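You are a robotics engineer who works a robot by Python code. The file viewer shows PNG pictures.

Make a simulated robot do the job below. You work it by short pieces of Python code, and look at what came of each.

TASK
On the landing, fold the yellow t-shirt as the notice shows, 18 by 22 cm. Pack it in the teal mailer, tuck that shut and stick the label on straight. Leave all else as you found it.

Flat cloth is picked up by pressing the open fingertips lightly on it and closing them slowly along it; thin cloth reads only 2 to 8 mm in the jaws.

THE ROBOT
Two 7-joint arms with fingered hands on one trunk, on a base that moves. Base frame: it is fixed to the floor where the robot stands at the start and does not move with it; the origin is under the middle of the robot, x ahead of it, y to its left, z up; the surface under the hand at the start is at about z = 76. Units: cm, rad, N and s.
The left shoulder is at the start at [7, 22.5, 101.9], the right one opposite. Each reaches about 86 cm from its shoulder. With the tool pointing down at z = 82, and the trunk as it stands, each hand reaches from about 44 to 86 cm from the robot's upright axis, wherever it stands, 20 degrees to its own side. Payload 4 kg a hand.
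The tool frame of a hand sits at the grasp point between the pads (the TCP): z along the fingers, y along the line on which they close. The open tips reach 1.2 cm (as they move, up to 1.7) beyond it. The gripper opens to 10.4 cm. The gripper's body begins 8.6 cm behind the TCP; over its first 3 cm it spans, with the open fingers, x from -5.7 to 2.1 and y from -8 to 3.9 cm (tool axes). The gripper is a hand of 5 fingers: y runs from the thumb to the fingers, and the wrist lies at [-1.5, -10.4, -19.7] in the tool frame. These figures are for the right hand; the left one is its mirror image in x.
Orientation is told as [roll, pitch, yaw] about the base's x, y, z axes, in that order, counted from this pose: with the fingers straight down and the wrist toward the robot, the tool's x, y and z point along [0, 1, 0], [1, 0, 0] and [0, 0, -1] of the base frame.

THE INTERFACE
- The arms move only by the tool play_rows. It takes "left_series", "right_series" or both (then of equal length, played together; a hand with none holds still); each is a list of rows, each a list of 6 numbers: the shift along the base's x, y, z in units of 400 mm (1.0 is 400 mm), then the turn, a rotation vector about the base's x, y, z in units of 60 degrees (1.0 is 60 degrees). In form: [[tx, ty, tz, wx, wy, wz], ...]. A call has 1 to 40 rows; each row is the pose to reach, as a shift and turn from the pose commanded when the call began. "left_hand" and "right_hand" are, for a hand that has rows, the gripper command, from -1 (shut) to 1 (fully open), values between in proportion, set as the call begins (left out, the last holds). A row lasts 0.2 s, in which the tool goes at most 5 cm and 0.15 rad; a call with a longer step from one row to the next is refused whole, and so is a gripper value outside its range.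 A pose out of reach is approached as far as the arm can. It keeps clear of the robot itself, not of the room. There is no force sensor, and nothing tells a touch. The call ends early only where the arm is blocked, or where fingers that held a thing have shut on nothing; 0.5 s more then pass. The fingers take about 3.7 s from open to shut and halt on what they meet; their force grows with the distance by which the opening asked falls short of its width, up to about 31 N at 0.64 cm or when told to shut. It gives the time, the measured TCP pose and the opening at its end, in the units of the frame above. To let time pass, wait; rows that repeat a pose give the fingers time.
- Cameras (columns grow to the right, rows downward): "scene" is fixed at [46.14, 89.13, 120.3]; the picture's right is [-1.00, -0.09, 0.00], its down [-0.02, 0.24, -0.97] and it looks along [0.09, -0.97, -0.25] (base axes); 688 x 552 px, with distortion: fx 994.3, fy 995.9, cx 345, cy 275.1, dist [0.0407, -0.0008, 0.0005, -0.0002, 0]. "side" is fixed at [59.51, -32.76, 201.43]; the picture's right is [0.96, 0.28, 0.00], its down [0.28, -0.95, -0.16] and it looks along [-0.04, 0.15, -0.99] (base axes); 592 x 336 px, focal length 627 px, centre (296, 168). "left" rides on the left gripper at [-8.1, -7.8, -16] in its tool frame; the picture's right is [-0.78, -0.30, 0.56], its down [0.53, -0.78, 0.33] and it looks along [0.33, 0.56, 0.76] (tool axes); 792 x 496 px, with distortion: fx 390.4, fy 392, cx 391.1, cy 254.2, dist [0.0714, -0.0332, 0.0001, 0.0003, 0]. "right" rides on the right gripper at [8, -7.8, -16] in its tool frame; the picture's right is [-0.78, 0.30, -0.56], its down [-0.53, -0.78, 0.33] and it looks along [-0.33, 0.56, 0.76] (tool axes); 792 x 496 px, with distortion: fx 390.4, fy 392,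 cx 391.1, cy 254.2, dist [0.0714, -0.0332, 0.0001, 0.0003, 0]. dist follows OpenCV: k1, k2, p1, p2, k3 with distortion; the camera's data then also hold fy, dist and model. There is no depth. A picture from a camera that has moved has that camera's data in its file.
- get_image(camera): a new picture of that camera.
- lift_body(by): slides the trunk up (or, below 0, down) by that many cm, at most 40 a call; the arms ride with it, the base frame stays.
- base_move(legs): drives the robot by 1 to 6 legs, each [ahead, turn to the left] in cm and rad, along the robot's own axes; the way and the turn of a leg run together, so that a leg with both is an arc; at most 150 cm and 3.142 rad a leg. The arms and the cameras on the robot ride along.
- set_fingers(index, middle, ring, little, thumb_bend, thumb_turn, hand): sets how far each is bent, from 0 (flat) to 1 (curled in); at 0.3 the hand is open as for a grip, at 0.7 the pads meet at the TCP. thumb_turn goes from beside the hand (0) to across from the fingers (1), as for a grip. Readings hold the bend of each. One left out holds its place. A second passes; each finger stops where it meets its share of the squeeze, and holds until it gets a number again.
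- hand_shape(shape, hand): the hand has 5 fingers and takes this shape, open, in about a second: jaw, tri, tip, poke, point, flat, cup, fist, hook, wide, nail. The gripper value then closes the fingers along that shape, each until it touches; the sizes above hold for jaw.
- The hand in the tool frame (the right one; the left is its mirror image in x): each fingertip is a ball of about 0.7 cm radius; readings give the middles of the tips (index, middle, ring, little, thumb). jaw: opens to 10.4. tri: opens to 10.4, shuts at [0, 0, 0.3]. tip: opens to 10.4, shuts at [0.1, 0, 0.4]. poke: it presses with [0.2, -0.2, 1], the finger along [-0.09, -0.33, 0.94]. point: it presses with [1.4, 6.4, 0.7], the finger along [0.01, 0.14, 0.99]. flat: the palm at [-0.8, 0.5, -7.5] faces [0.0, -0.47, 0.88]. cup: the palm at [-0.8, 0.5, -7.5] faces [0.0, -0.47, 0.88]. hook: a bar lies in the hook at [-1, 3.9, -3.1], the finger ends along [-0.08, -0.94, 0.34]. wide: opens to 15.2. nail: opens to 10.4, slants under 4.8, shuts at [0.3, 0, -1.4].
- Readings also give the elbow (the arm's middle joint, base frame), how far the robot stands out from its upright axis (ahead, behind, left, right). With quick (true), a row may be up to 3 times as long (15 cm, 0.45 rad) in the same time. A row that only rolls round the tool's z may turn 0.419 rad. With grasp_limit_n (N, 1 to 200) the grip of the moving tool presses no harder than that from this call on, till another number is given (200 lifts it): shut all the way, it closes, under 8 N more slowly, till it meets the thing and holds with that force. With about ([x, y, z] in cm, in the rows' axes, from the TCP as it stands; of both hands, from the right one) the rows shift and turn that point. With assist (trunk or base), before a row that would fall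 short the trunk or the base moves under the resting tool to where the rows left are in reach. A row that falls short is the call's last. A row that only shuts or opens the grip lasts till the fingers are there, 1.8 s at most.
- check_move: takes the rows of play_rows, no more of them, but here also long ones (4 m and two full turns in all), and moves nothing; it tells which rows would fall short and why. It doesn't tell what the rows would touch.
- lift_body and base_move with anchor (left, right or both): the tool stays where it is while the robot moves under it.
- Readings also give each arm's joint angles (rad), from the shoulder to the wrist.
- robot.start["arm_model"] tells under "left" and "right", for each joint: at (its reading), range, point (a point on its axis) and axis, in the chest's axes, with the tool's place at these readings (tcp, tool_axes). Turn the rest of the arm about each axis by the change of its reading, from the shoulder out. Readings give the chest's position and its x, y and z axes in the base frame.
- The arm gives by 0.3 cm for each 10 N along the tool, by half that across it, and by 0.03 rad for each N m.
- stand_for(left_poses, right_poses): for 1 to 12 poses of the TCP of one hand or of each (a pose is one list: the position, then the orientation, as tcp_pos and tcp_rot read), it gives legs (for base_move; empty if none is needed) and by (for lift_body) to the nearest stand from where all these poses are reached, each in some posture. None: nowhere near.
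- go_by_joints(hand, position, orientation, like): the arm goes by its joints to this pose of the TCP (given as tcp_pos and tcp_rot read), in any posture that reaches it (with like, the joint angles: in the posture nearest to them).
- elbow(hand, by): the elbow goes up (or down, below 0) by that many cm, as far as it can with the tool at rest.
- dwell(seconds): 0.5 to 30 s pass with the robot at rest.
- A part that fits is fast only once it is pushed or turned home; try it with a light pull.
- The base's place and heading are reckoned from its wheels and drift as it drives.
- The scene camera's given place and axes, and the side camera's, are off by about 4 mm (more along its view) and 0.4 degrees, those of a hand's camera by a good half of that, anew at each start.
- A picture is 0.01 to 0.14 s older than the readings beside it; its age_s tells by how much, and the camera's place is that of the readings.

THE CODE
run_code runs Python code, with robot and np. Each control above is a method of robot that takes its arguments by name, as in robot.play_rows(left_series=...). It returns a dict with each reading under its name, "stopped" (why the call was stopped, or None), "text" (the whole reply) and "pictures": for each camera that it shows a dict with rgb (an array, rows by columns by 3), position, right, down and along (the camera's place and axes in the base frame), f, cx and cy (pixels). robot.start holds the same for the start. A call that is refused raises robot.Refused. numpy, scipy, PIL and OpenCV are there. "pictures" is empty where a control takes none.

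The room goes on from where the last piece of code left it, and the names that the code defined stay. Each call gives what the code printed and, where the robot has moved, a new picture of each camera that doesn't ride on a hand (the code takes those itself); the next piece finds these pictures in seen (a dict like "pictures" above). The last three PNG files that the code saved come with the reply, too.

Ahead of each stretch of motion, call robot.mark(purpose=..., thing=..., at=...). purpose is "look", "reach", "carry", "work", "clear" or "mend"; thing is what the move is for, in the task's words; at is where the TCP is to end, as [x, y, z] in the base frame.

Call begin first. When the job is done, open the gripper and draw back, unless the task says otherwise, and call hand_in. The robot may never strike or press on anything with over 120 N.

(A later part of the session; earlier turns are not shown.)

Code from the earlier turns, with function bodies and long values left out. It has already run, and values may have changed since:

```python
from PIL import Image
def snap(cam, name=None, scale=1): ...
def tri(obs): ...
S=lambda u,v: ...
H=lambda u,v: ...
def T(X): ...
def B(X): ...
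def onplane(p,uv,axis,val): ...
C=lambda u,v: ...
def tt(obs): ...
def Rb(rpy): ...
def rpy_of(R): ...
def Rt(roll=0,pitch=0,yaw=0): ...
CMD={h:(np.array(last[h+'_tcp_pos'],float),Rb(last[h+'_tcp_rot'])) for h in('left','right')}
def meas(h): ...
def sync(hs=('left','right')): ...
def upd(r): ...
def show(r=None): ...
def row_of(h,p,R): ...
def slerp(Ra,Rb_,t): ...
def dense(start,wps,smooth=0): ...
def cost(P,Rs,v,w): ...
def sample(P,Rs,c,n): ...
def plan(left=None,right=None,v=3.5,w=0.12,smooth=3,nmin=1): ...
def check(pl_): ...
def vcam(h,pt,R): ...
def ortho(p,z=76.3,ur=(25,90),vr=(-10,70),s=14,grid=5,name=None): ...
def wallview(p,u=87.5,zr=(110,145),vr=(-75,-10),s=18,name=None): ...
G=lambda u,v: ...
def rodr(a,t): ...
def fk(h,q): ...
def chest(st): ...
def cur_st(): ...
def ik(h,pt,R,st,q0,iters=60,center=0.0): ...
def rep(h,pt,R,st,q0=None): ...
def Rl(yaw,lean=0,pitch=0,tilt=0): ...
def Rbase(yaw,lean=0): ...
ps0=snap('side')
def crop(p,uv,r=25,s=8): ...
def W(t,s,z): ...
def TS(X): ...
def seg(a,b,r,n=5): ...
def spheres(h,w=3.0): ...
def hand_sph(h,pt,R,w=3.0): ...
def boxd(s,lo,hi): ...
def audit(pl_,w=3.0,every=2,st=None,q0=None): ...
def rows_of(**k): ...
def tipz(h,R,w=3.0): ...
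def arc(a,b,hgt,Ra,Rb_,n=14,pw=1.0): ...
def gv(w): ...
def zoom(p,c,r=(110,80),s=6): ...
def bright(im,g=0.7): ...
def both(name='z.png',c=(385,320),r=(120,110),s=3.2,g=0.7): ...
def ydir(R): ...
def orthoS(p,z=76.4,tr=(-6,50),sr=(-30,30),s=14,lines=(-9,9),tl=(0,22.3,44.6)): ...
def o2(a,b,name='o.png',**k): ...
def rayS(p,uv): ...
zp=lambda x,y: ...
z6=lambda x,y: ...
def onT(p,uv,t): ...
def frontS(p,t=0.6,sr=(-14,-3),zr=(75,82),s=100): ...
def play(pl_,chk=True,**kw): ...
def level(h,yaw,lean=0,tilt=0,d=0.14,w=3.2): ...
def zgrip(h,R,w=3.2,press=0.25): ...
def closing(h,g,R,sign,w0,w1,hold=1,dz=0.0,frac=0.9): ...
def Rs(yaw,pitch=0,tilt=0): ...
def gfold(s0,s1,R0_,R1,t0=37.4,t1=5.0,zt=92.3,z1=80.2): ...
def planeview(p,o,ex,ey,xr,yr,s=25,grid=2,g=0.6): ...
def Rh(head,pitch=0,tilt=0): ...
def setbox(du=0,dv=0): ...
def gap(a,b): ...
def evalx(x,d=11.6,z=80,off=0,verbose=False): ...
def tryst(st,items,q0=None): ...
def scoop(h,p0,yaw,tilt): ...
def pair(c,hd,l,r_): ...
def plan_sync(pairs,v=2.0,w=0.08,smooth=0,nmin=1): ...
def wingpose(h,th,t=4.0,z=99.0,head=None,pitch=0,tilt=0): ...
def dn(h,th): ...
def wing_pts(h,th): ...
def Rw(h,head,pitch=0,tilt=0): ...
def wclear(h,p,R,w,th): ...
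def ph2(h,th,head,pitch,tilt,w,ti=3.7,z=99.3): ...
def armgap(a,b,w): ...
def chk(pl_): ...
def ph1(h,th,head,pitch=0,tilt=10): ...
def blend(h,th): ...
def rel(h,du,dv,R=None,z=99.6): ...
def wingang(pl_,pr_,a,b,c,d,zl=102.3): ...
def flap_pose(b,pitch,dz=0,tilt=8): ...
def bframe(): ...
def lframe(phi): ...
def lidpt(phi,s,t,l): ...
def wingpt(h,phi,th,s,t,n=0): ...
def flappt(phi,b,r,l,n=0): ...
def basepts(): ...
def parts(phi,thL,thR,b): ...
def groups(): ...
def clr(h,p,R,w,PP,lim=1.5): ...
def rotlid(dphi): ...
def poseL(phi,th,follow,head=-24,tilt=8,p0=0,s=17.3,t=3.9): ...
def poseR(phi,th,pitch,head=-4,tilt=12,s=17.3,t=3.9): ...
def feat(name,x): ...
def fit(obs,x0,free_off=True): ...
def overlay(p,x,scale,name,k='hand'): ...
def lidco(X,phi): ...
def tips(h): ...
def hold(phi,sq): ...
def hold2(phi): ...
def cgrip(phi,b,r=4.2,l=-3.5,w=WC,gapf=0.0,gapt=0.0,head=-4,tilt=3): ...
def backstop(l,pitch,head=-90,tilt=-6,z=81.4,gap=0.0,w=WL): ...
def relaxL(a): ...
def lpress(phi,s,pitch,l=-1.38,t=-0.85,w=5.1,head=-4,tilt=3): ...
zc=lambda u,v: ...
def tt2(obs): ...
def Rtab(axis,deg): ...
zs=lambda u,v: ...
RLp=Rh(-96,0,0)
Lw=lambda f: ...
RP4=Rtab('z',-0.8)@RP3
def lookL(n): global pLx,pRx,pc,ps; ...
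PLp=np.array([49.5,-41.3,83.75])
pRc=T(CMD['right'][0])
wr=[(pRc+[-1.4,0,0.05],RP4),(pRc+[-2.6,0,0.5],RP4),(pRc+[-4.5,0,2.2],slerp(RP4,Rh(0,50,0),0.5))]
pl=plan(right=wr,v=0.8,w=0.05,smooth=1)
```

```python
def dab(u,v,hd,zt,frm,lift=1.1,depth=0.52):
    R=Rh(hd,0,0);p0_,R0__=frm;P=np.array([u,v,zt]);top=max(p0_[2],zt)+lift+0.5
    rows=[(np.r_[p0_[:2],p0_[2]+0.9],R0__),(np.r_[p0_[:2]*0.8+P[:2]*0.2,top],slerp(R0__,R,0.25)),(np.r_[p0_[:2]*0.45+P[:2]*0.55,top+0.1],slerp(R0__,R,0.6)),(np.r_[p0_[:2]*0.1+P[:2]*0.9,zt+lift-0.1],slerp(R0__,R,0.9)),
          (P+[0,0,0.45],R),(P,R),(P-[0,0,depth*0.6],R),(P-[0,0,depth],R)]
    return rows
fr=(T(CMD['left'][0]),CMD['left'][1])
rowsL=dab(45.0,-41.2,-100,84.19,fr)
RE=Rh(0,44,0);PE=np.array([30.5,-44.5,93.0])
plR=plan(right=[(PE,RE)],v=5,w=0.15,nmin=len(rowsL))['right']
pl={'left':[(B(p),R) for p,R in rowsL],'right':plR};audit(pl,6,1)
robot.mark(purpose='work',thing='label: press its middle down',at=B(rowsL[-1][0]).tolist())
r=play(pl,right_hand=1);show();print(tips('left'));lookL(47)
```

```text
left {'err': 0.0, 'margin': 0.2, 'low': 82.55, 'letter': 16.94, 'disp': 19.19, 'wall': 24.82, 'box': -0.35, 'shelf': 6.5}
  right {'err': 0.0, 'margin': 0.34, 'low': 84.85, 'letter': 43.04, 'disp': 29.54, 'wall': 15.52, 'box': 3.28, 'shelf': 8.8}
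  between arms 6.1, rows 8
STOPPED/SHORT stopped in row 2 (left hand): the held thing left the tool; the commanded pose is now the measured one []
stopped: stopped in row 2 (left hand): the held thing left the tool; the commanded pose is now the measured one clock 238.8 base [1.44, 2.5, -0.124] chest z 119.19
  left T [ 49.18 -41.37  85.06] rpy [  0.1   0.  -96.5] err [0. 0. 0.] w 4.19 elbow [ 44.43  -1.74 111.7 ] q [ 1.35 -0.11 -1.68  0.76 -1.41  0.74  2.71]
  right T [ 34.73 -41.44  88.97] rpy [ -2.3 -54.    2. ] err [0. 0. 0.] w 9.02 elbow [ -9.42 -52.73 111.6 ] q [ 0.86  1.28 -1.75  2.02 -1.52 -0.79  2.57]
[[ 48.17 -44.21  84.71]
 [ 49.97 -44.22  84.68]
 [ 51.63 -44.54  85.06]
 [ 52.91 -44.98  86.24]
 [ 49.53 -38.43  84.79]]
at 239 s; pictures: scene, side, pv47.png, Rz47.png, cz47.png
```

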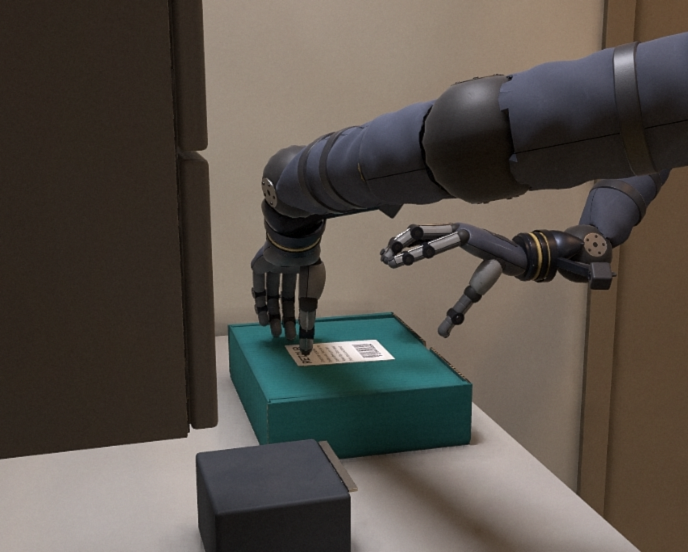

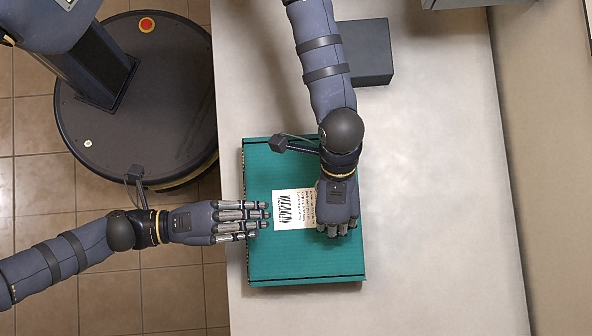

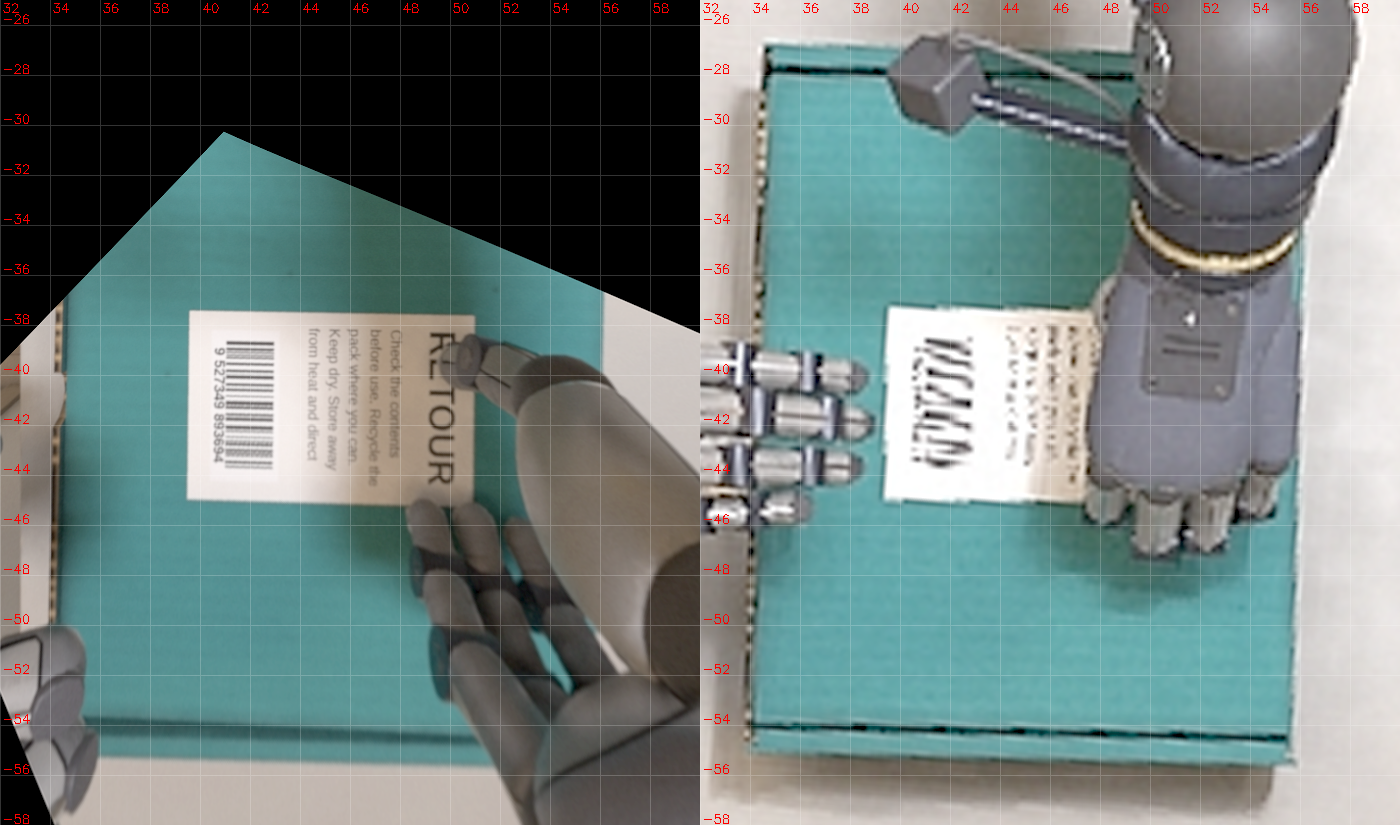

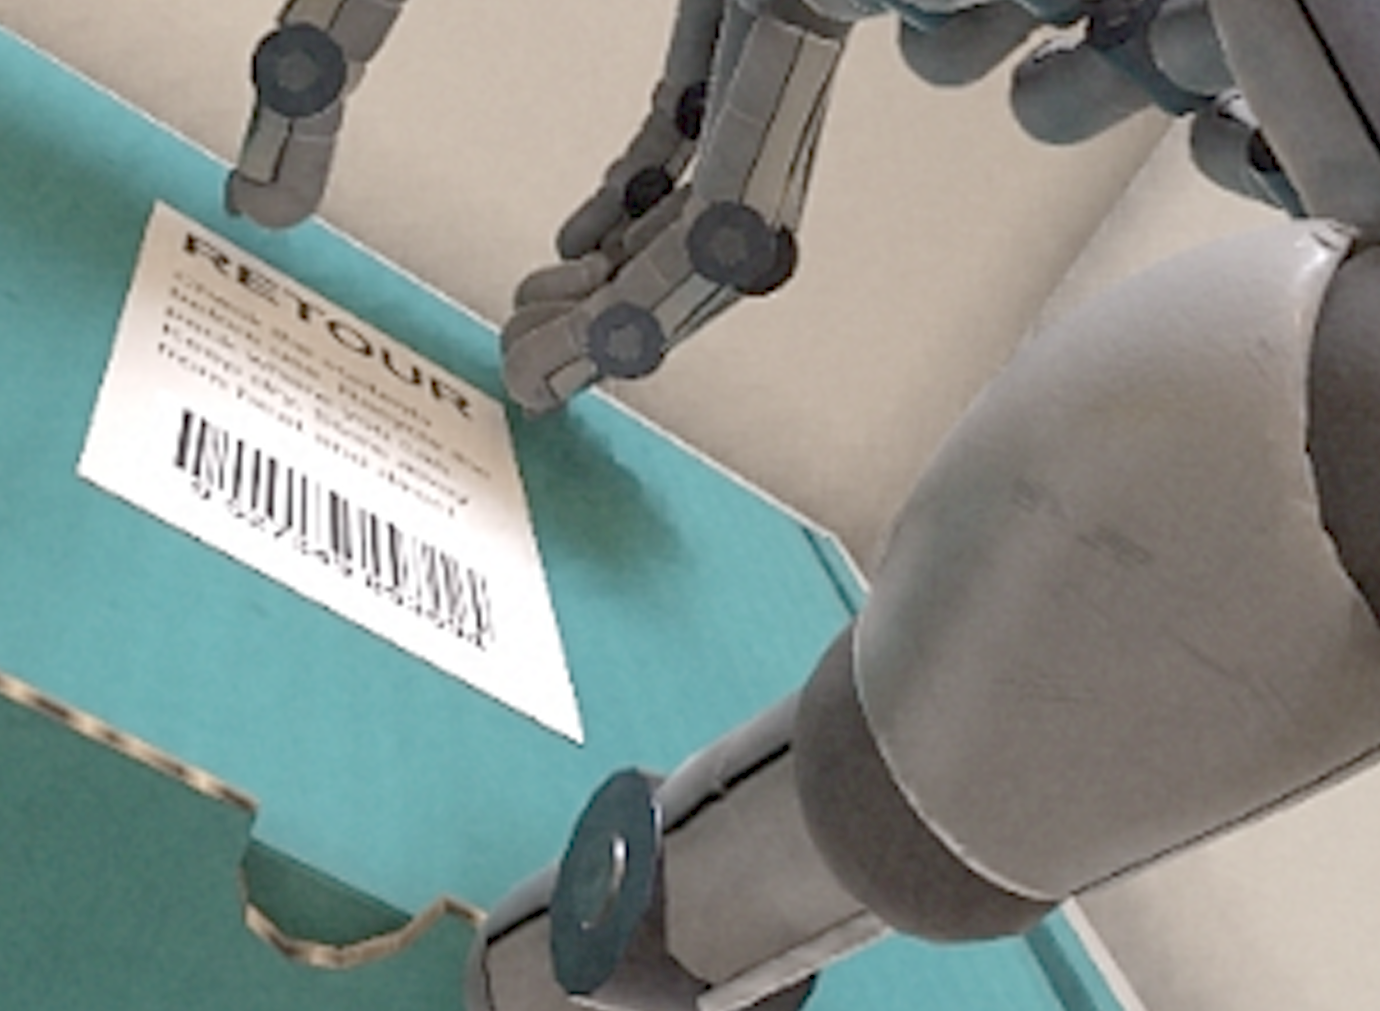

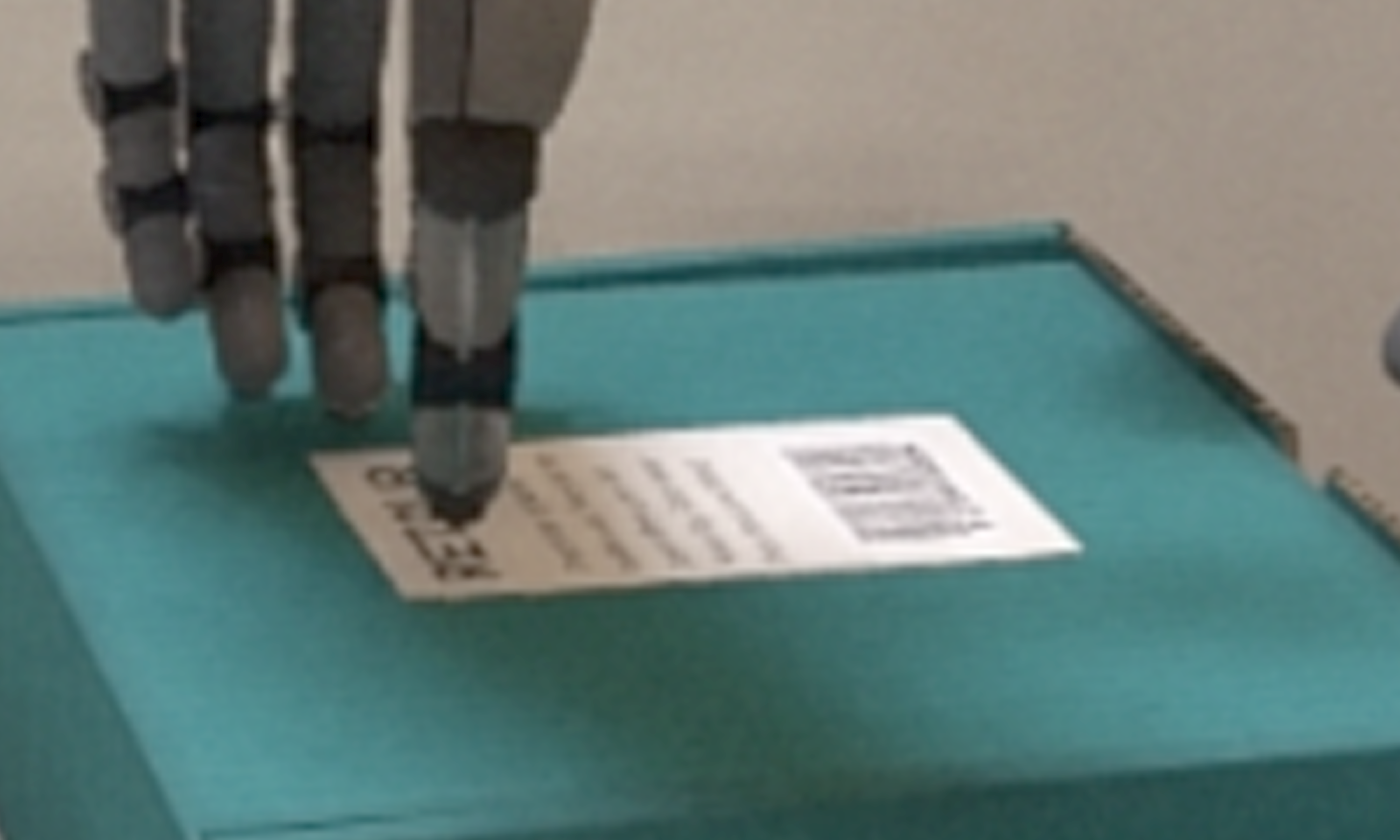

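```python
p0_=T(CMD['left'][0]);Ra=Rh(-97,0,0);Pa=np.array([49.3,-41.25,84.25])
rowsL=[(p0_+(Pa+[0,0,0.6]-p0_)*f,slerp(CMD['left'][1],Ra,f)) for f in(0.2,0.4,0.6,0.8,1.0)]+[(Pa+[0,0,dz],Ra) for dz in(0.3,0,-0.3,-0.5)]
plR=plan(right=[(PE,RE)],v=5,w=0.15,nmin=len(rowsL))['right']
pl={'left':[(B(p),R) for p,R in rowsL],'right':plR};audit(pl,6,1)
robot.mark(purpose='work',thing='label: press it down along the middle',at=B(rowsL[-1][0]).tolist())
r=play(pl,left_hand=gv(1.3),right_hand=1);show();print(tips('left'))
pRx=snap('right','R48.png',1.5)
```

```text
left {'err': 0.0, 'margin': 0.27, 'low': 82.63, 'letter': 16.97, 'disp': 19.04, 'wall': 24.88, 'box': -0.27, 'shelf': 6.58}
  right {'err': 0.0, 'margin': 0.33, 'low': 85.53, 'letter': 43.77, 'disp': 30.48, 'wall': 15.46, 'box': 4.32, 'shelf': 9.48}
  between arms 9.0, rows 9
stopped: None clock 241.1 base [1.44, 2.5, -0.124] chest z 119.21
  left T [ 49.35 -41.32  84.19] rpy [  0.2  -0.1 -97.1] err [ 0.05 -0.07  0.44] w 1.43 elbow [ 43.97  -2.1  111.1 ] q [ 1.32 -0.13 -1.67  0.72 -1.39  0.74  2.66]
  right T [ 30.51 -44.4   93.05] rpy [  0.1 -44.1   0.2] err [0.01 0.1  0.05] w 10.29 elbow [-15.7 -51.5 117.4] q [ 0.95  1.54 -1.68  2.17 -1.44 -0.49  2.63]
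[[ 48.6  -42.56  83.87]
 [ 50.35 -42.88  83.82]
 [ 51.84 -43.14  84.2 ]
 [ 53.44 -43.45  85.43]
 [ 49.69 -39.92  83.88]]
at 241 s; pictures: scene, side, R48.png
```

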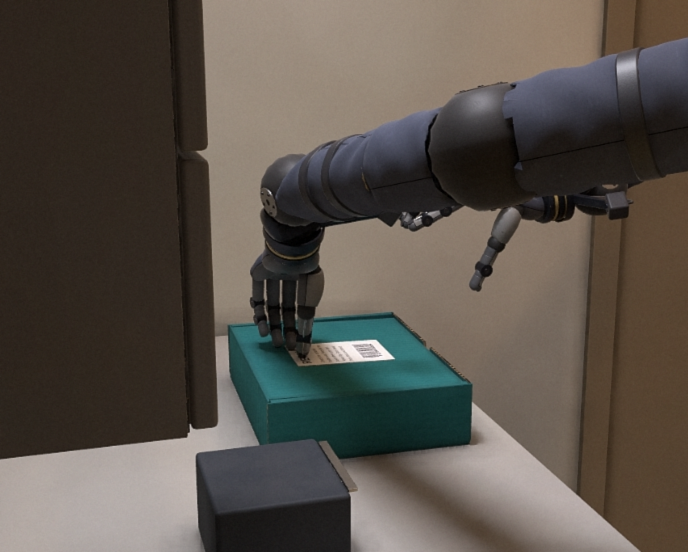

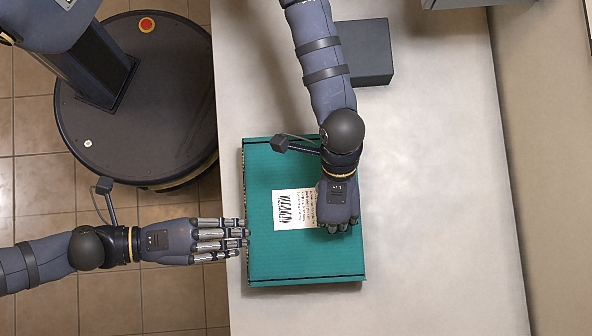

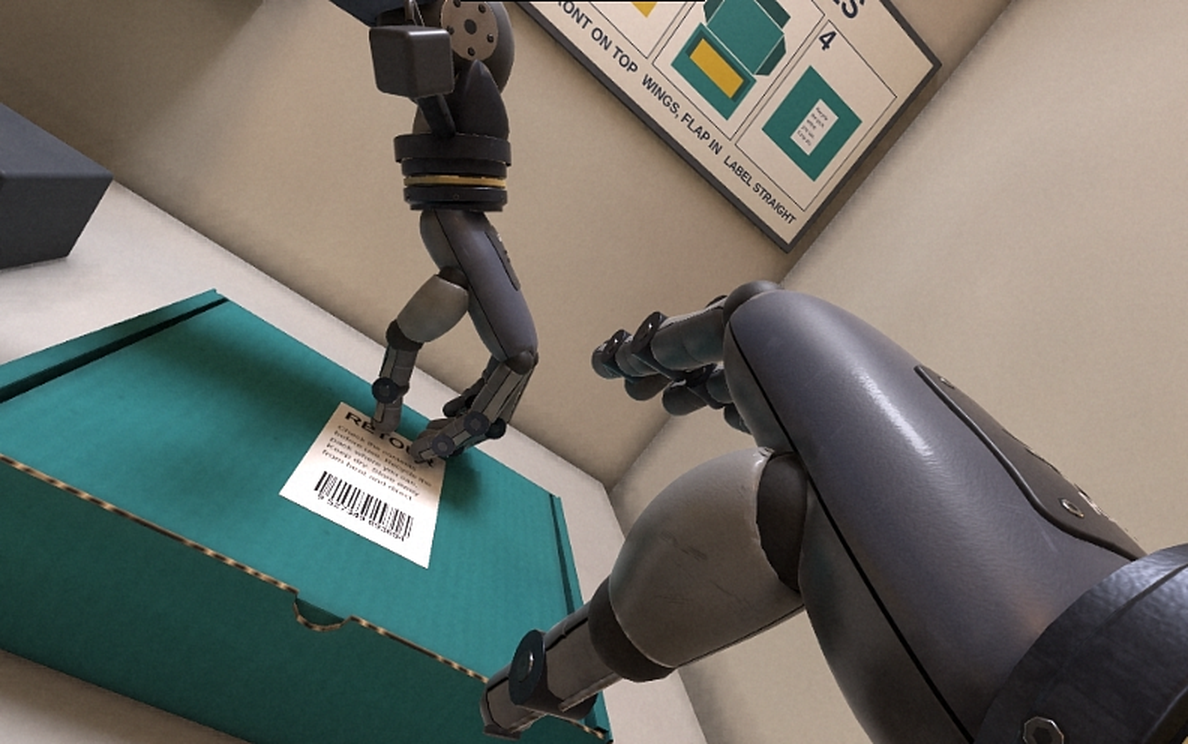

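```python
def run_rows(rows,**kw):
    r=play({'left':[(B(p),R) for p,R in rows]},**kw)
    if r['stopped'] and 'left the tool' in r['stopped']:
        pm=T(CMD['left'][0]);k=int(np.argmin([np.linalg.norm(p-pm) for p,_ in rows[:4]]))
        r=play({'left':[(B(p),R) for p,R in rows[k+1:]]},chk=False)
    return r
rowsL=dab(45.1,-41.15,-100,84.17,(T(CMD['left'][0]),CMD['left'][1]),depth=0.47)
robot.mark(purpose='work',thing='label: press and smooth its middle',at=B(rowsL[-1][0]).tolist())
r=run_rows(rowsL);show()
if not r['stopped']:
    r=play({'left':[CMD['left']]*2},chk=False,left_hand=gv(4.7));show();print(tips('left'))
pRx=snap('right','R49.png',1.5)
```

```text
stopped: None clock 243.2 base [1.44, 2.5, -0.124] chest z 119.15
  left T [ 45.06 -41.31  83.93] rpy [  0.1  -0.1 -99.9] err [-0.04 -0.16  0.23] w 1.18 elbow [ 44.55  -1.14 110.6 ] q [ 1.31 -0.09 -1.67  0.9  -1.52  0.73  2.8 ]
  right T [ 30.56 -44.48  92.97] rpy [  0.2 -44.1   0.1] err [ 0.06  0.02 -0.03] w 10.29 elbow [-15.7 -51.5 117.3] q [ 0.95  1.55 -1.68  2.17 -1.44 -0.49  2.63]
stopped: None clock 245.3 base [1.44, 2.5, -0.124] chest z 119.15
  left T [ 45.09 -41.22  84.08] rpy [  0.2   0.1 -99.9] err [-0.01 -0.07  0.38] w 4.84 elbow [ 44.64  -1.18 110.7 ] q [ 1.31 -0.09 -1.67  0.9  -1.52  0.74  2.8 ]
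  right T [ 30.48 -44.43  93.01] rpy [  0.1 -44.2   0.2] err [-0.02  0.07  0.01] w 10.29 elbow [-15.79 -51.46 117.4 ] q [ 0.95  1.55 -1.68  2.18 -1.44 -0.49  2.63]
[[ 44.04 -43.78  83.77]
 [ 45.57 -44.94  83.68]
 [ 47.23 -44.41  84.05]
 [ 48.75 -44.84  85.21]
 [ 45.6  -38.09  83.79]]
at 245 s; pictures: scene, side, R49.png
```

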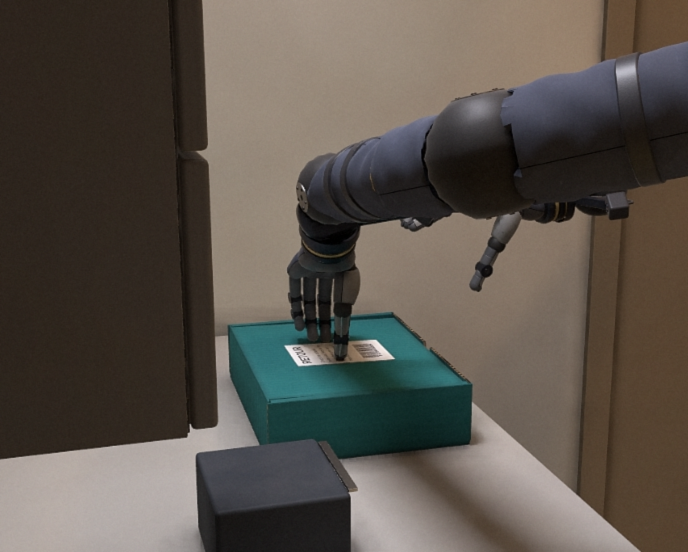

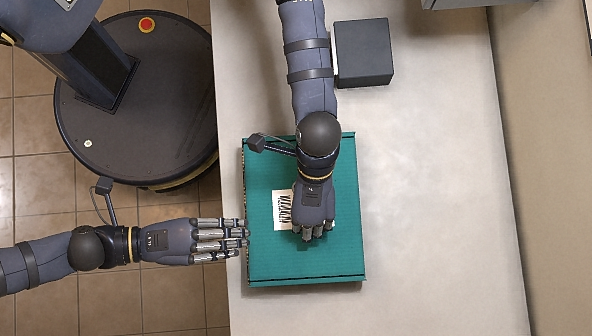

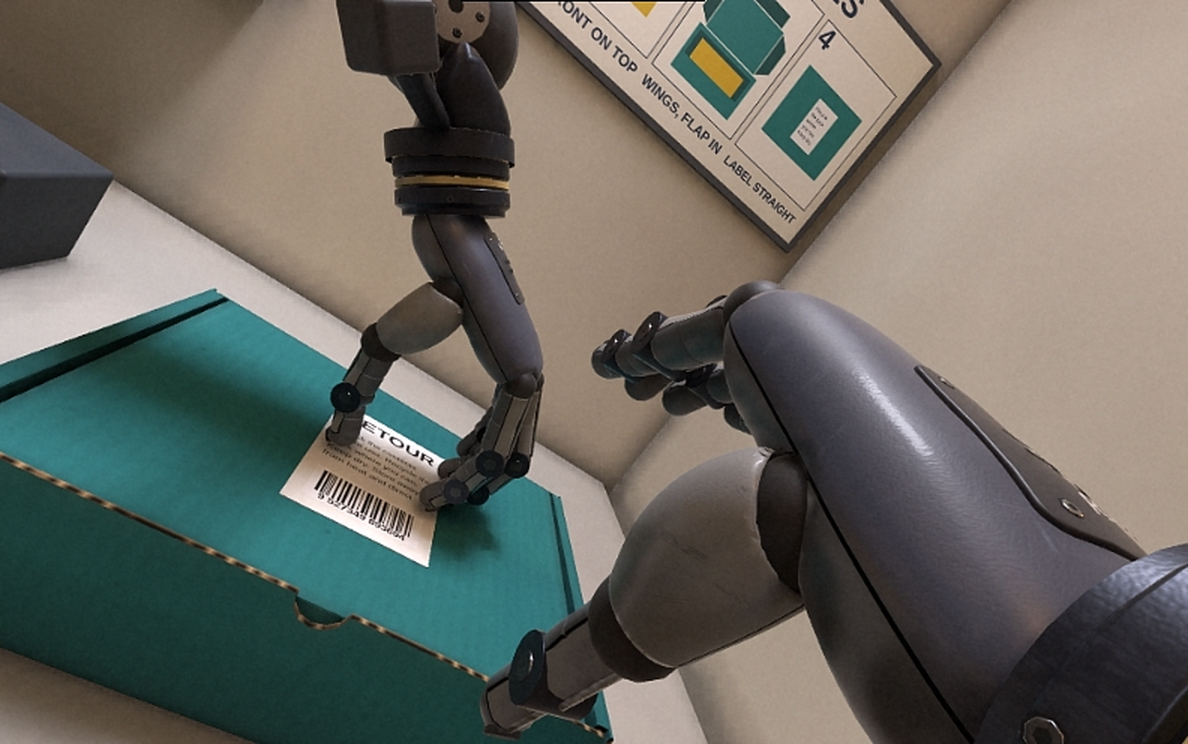

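```python
rowsL=dab(41.0,-41.05,-104,84.02,(T(CMD['left'][0]),CMD['left'][1]),depth=0.5)
rowsL[0]=(rowsL[0][0]+[0,0,0.3],rowsL[0][1]);rowsL.insert(4,((rowsL[3][0]+rowsL[4][0])/2+[-0.15,0,0.05],rowsL[4][1]))
audit({'left':[(B(p),R) for p,R in rowsL]},3,1)
robot.mark(purpose='work',thing='label: press and smooth its near end',at=B(rowsL[-1][0]).tolist())
r=run_rows(rowsL,left_hand=gv(1.3));show()
if not r['stopped']:
    r=play({'left':[CMD['left']]*2},chk=False,left_hand=gv(4.7));show();print(tips('left'))
pRx=snap('right','R50.png',1.5)
```

```text
left {'err': 0.0, 'margin': 0.14, 'low': 82.4, 'letter': 18.03, 'disp': 19.11, 'wall': 25.55, 'box': -0.5, 'shelf': 6.35}
  between arms 5.0, rows 9
STOPPED/SHORT stopped in row 5 (left hand): the held thing left the tool; the commanded pose is now the measured one []
stopped: None clock 247.9 base [1.44, 2.5, -0.124] chest z 119.14
  left T [ 41.06 -41.06  84.02] rpy [   0.3    0.1 -104. ] err [ 0.06 -0.01  0.5 ] w 1.43 elbow [ 44.53  -0.92 109.9 ] q [ 1.29 -0.09 -1.65  1.01 -1.62  0.75  2.86]
  right T [ 30.48 -44.4   93.03] rpy [  0.1 -44.2   0.2] err [-0.02  0.1   0.03] w 10.29 elbow [-15.79 -51.46 117.4 ] q [ 0.95  1.55 -1.68  2.18 -1.44 -0.49  2.63]
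stopped: None clock 249.8 base [1.44, 2.5, -0.124] chest z 119.13
  left T [ 40.94 -41.21  83.95] rpy [   0.3   -0.2 -104. ] err [-0.06 -0.16  0.43] w 4.12 elbow [ 44.53  -0.92 109.8 ] q [ 1.29 -0.09 -1.64  1.01 -1.62  0.75  2.86]
  right T [ 30.49 -44.44  93.01] rpy [  0.1 -44.2   0.2] err [-0.01  0.06  0.01] w 10.29 elbow [-15.79 -51.46 117.4 ] q [ 0.95  1.55 -1.68  2.18 -1.44 -0.49  2.63]
[[ 39.77 -43.39  83.63]
 [ 41.23 -44.57  83.58]
 [ 42.81 -44.54  83.96]
 [ 44.37 -45.25  85.16]
 [ 41.37 -39.05  83.81]]
at 250 s; pictures: scene, side, R50.png
```

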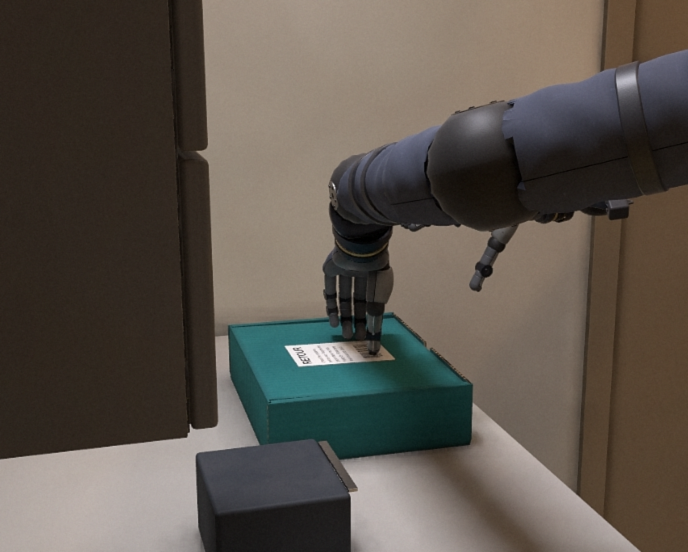

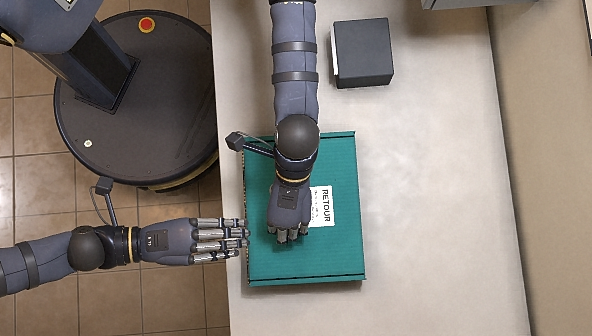

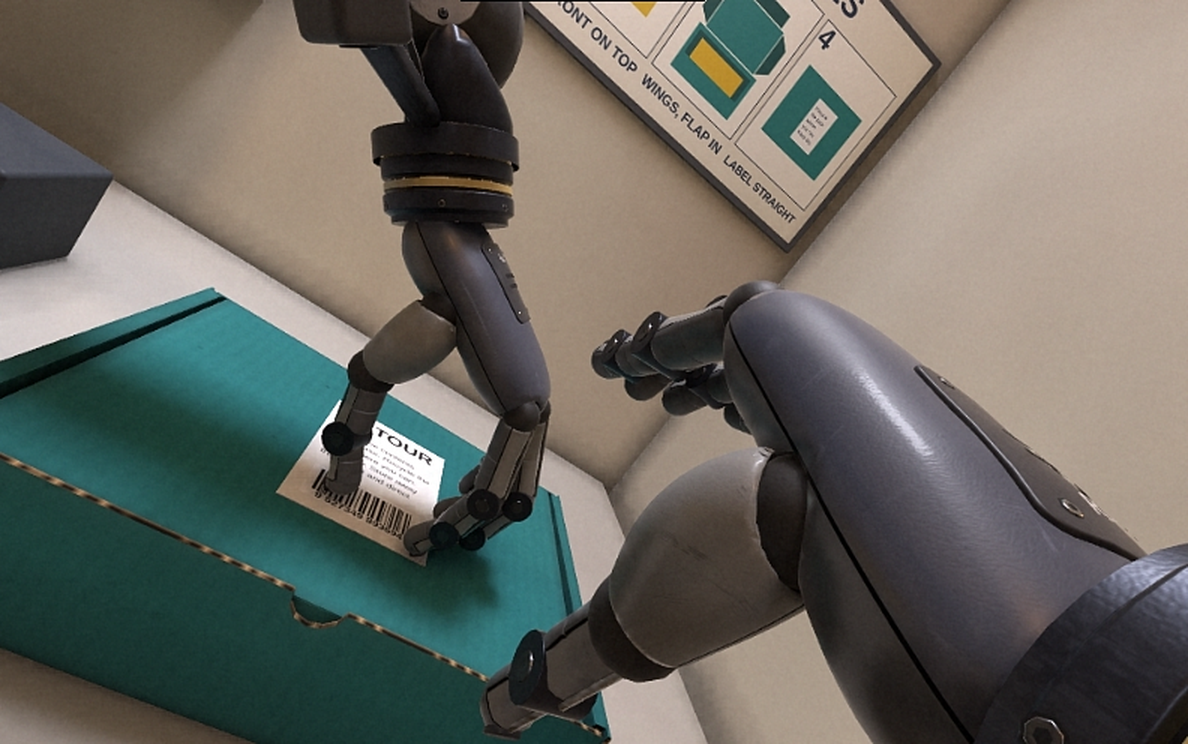

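```python
p0_=T(CMD['left'][0]);Rc0=CMD['left'][1];Rd=Rh(-104,0,0);Pd=np.array([39.85,-40.95,84.0])
rowsL=[(p0_+[0,0,0.8],Rc0),(p0_*0.7+Pd*0.3+[0,0,1.15],Rd),(Pd+[0.1,0,0.6],Rd),(Pd+[0,0,0.1],Rd),(Pd-[0,0,0.25],Rd),(Pd-[0,0,0.48],Rd)]
audit({'left':[(B(p),R) for p,R in rowsL]},4.7,1)
robot.mark(purpose='work',thing='label: press its near corners down',at=B(rowsL[-1][0]).tolist())
r=run_rows(rowsL);show();print(tips('left'))
pRx=snap('right','R51.png',1.5)
```

```text
left {'err': 0.0, 'margin': 0.1, 'low': 82.4, 'letter': 18.87, 'disp': 19.18, 'wall': 25.1, 'box': -0.5, 'shelf': 6.35}
  between arms 3.6, rows 6
STOPPED/SHORT stopped in row 4 (left hand): the held thing left the tool; the commanded pose is now the measured one []
stopped: None clock 251.6 base [1.44, 2.5, -0.124] chest z 119.2
  left T [ 39.86 -41.01  83.96] rpy [   0.3    0.  -104. ] err [ 0.01 -0.06  0.44] w 4.77 elbow [ 44.41  -0.66 109.1 ] q [ 1.26 -0.08 -1.61  1.05 -1.71  0.78  2.92]
  right T [ 30.49 -44.43  93.02] rpy [  0.1 -44.1   0.2] err [-0.01  0.07  0.02] w 10.29 elbow [-15.79 -51.46 117.4 ] q [ 0.95  1.55 -1.68  2.17 -1.44 -0.49  2.63]
[[ 38.55 -43.78  83.57]
 [ 40.17 -44.2   83.65]
 [ 41.72 -44.64  84.01]
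 [ 43.21 -45.2   85.18]
 [ 40.68 -37.85  83.6 ]]
at 252 s; pictures: scene, side, R51.png
```

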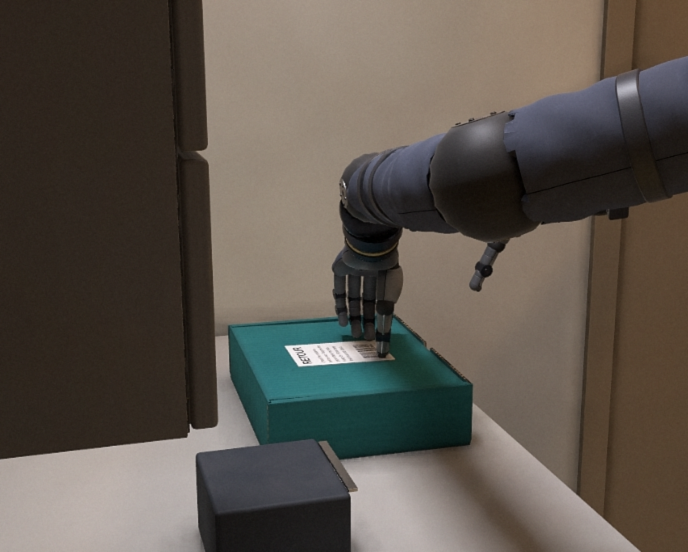

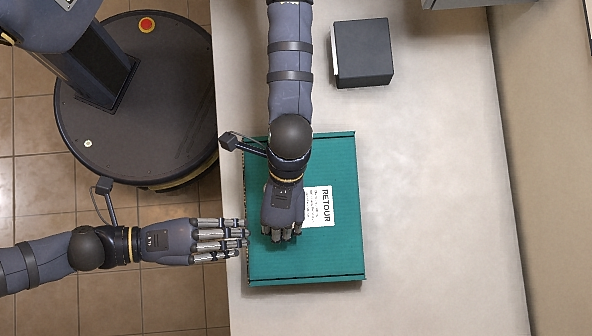

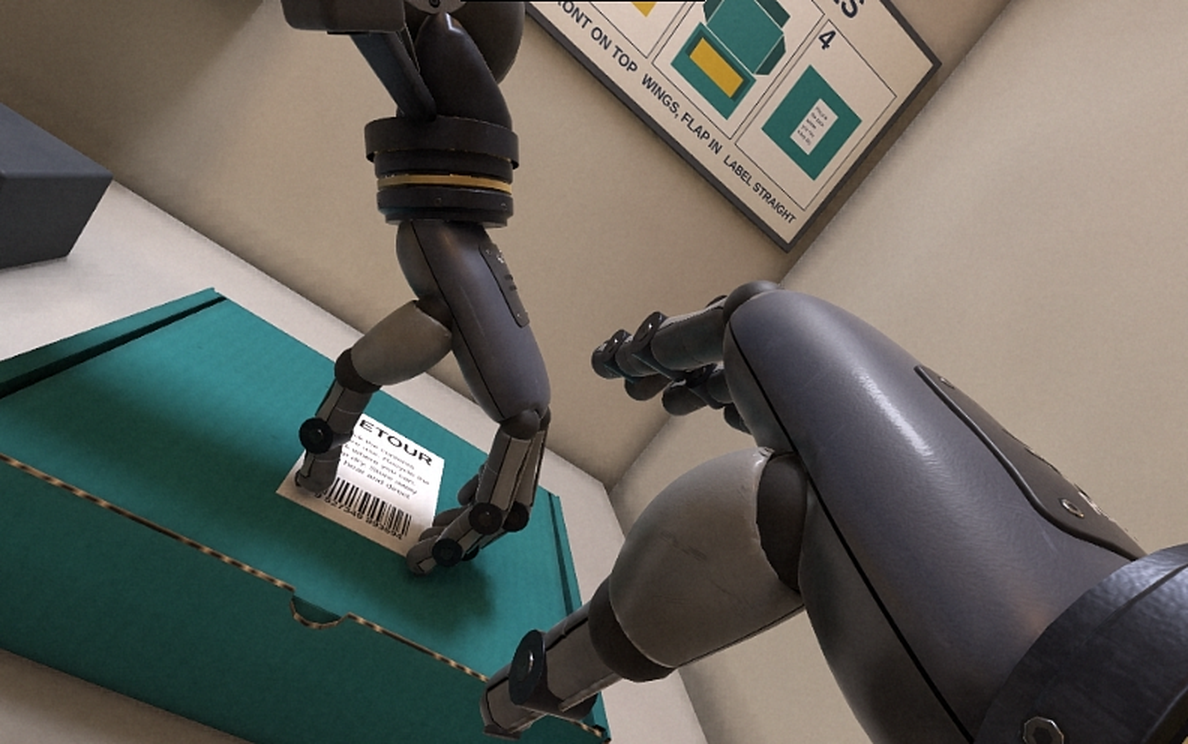

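```python
ps=snap('side')
im1=planeview(ps0,(0.85,0.7,82.9),(1,0,0),(0,1,0),(28,70),(-60,0),s=16)
im2=planeview(ps,(0.85,0.7,82.9),(1,0,0),(0,1,0),(28,70),(-60,0),s=16)
Image.fromarray(np.hstack([im1,im2])).save('pv.png')
p0_=T(CMD['left'][0]);Rc0=CMD['left'][1]
wl=[(p0_+[0.3,0,3],Rc0),(np.array([44,-33,92.0]),Rh(-100,8,0)),(np.array([45,-19,96.0]),Rh(-88,18,0))]
pl=plan(left=wl,v=3.0,w=0.1,smooth=2.5);audit(pl,10,1);chk(pl)
```

```text
left {'err': 0.0, 'margin': 0.0, 'low': 85.03, 'letter': 15.91, 'disp': 12.34, 'wall': 24.21, 'box': 2.13, 'shelf': 8.98}
  between arms 2.4, rows 10
10 rows: ['every row is in reach']
at 252 s; pictures: scene, side, pv.png
```

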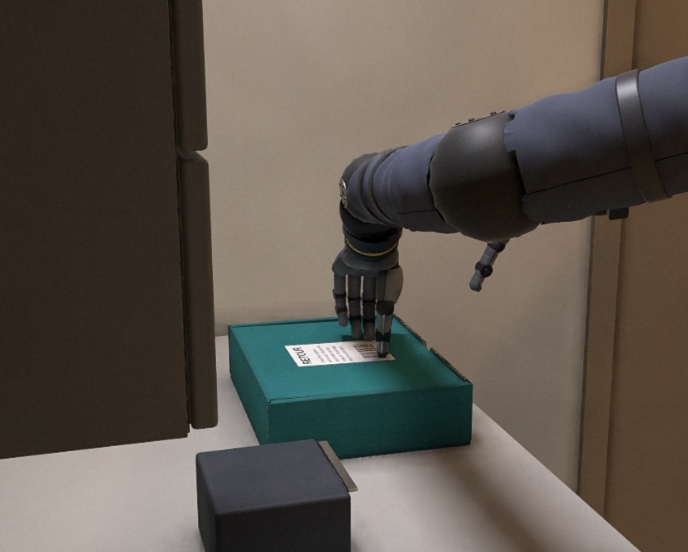

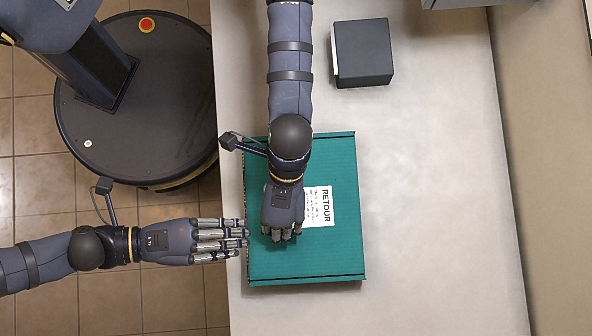

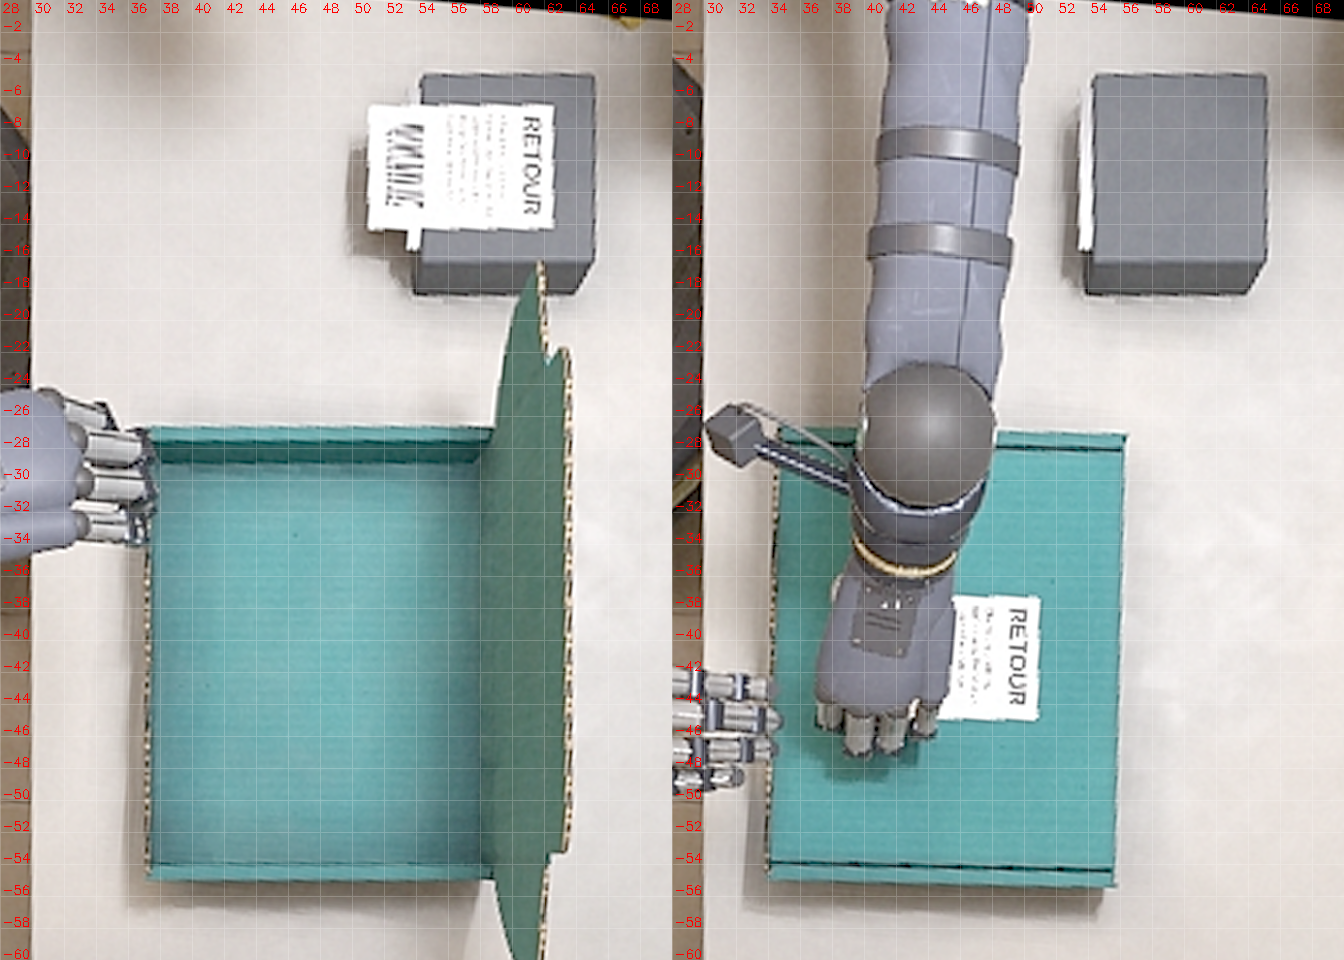

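```python
wl=[(p0_+[0.5,0,2.6],Rc0),(np.array([45,-34,91.5]),Rh(-103,8,0)),(np.array([47,-20,96.0]),Rh(-100,18,0))]
pl=plan(left=wl,v=2.6,w=0.1,smooth=2.0);audit(pl,10,1)
robot.mark(purpose='clear',thing='teal mailer with its label',at=B(wl[-1][0]).tolist())
r=play(pl,left_hand=1);show()
pRx=snap('right','R52.png',1.5);pLx=snap('left','L52.png',1.5);ps=snap('side');pc=snap('scene')
im1=planeview(pLx,(0,0,82.8),(1,0,0),(0,1,0),(31,59),(-58,-25),s=25)
im2=planeview(ps,(0.85,0.7,82.9),(1,0,0),(0,1,0),(31,59),(-58,-25),s=25)
Image.fromarray(np.hstack([im1,im2])).save('pv.png')
```

```text
left {'err': 0.0, 'margin': 0.08, 'low': 84.72, 'letter': 12.78, 'disp': 10.89, 'wall': 24.12, 'box': 1.82, 'shelf': 8.67}
  between arms 2.7, rows 11
stopped: None clock 254.3 base [1.44, 2.5, -0.124] chest z 119.19
  left T [ 46.99 -19.9   95.98] rpy [   0.2  -18.  -100.2] err [-0.01  0.1  -0.02] w 9.46 elbow [ 50.29  26.65 111.7 ] q [ 1.25  0.79 -1.41  1.92 -1.61  0.64  2.9 ]
  right T [ 30.54 -44.42  93.  ] rpy [  0.1 -44.1   0.2] err [0.04 0.08 0.  ] w 10.29 elbow [-15.79 -51.46 117.4 ] q [ 0.95  1.55 -1.68  2.18 -1.44 -0.49  2.63]
at 255 s; pictures: scene, side, R52.png, L52.png, pv.png
```

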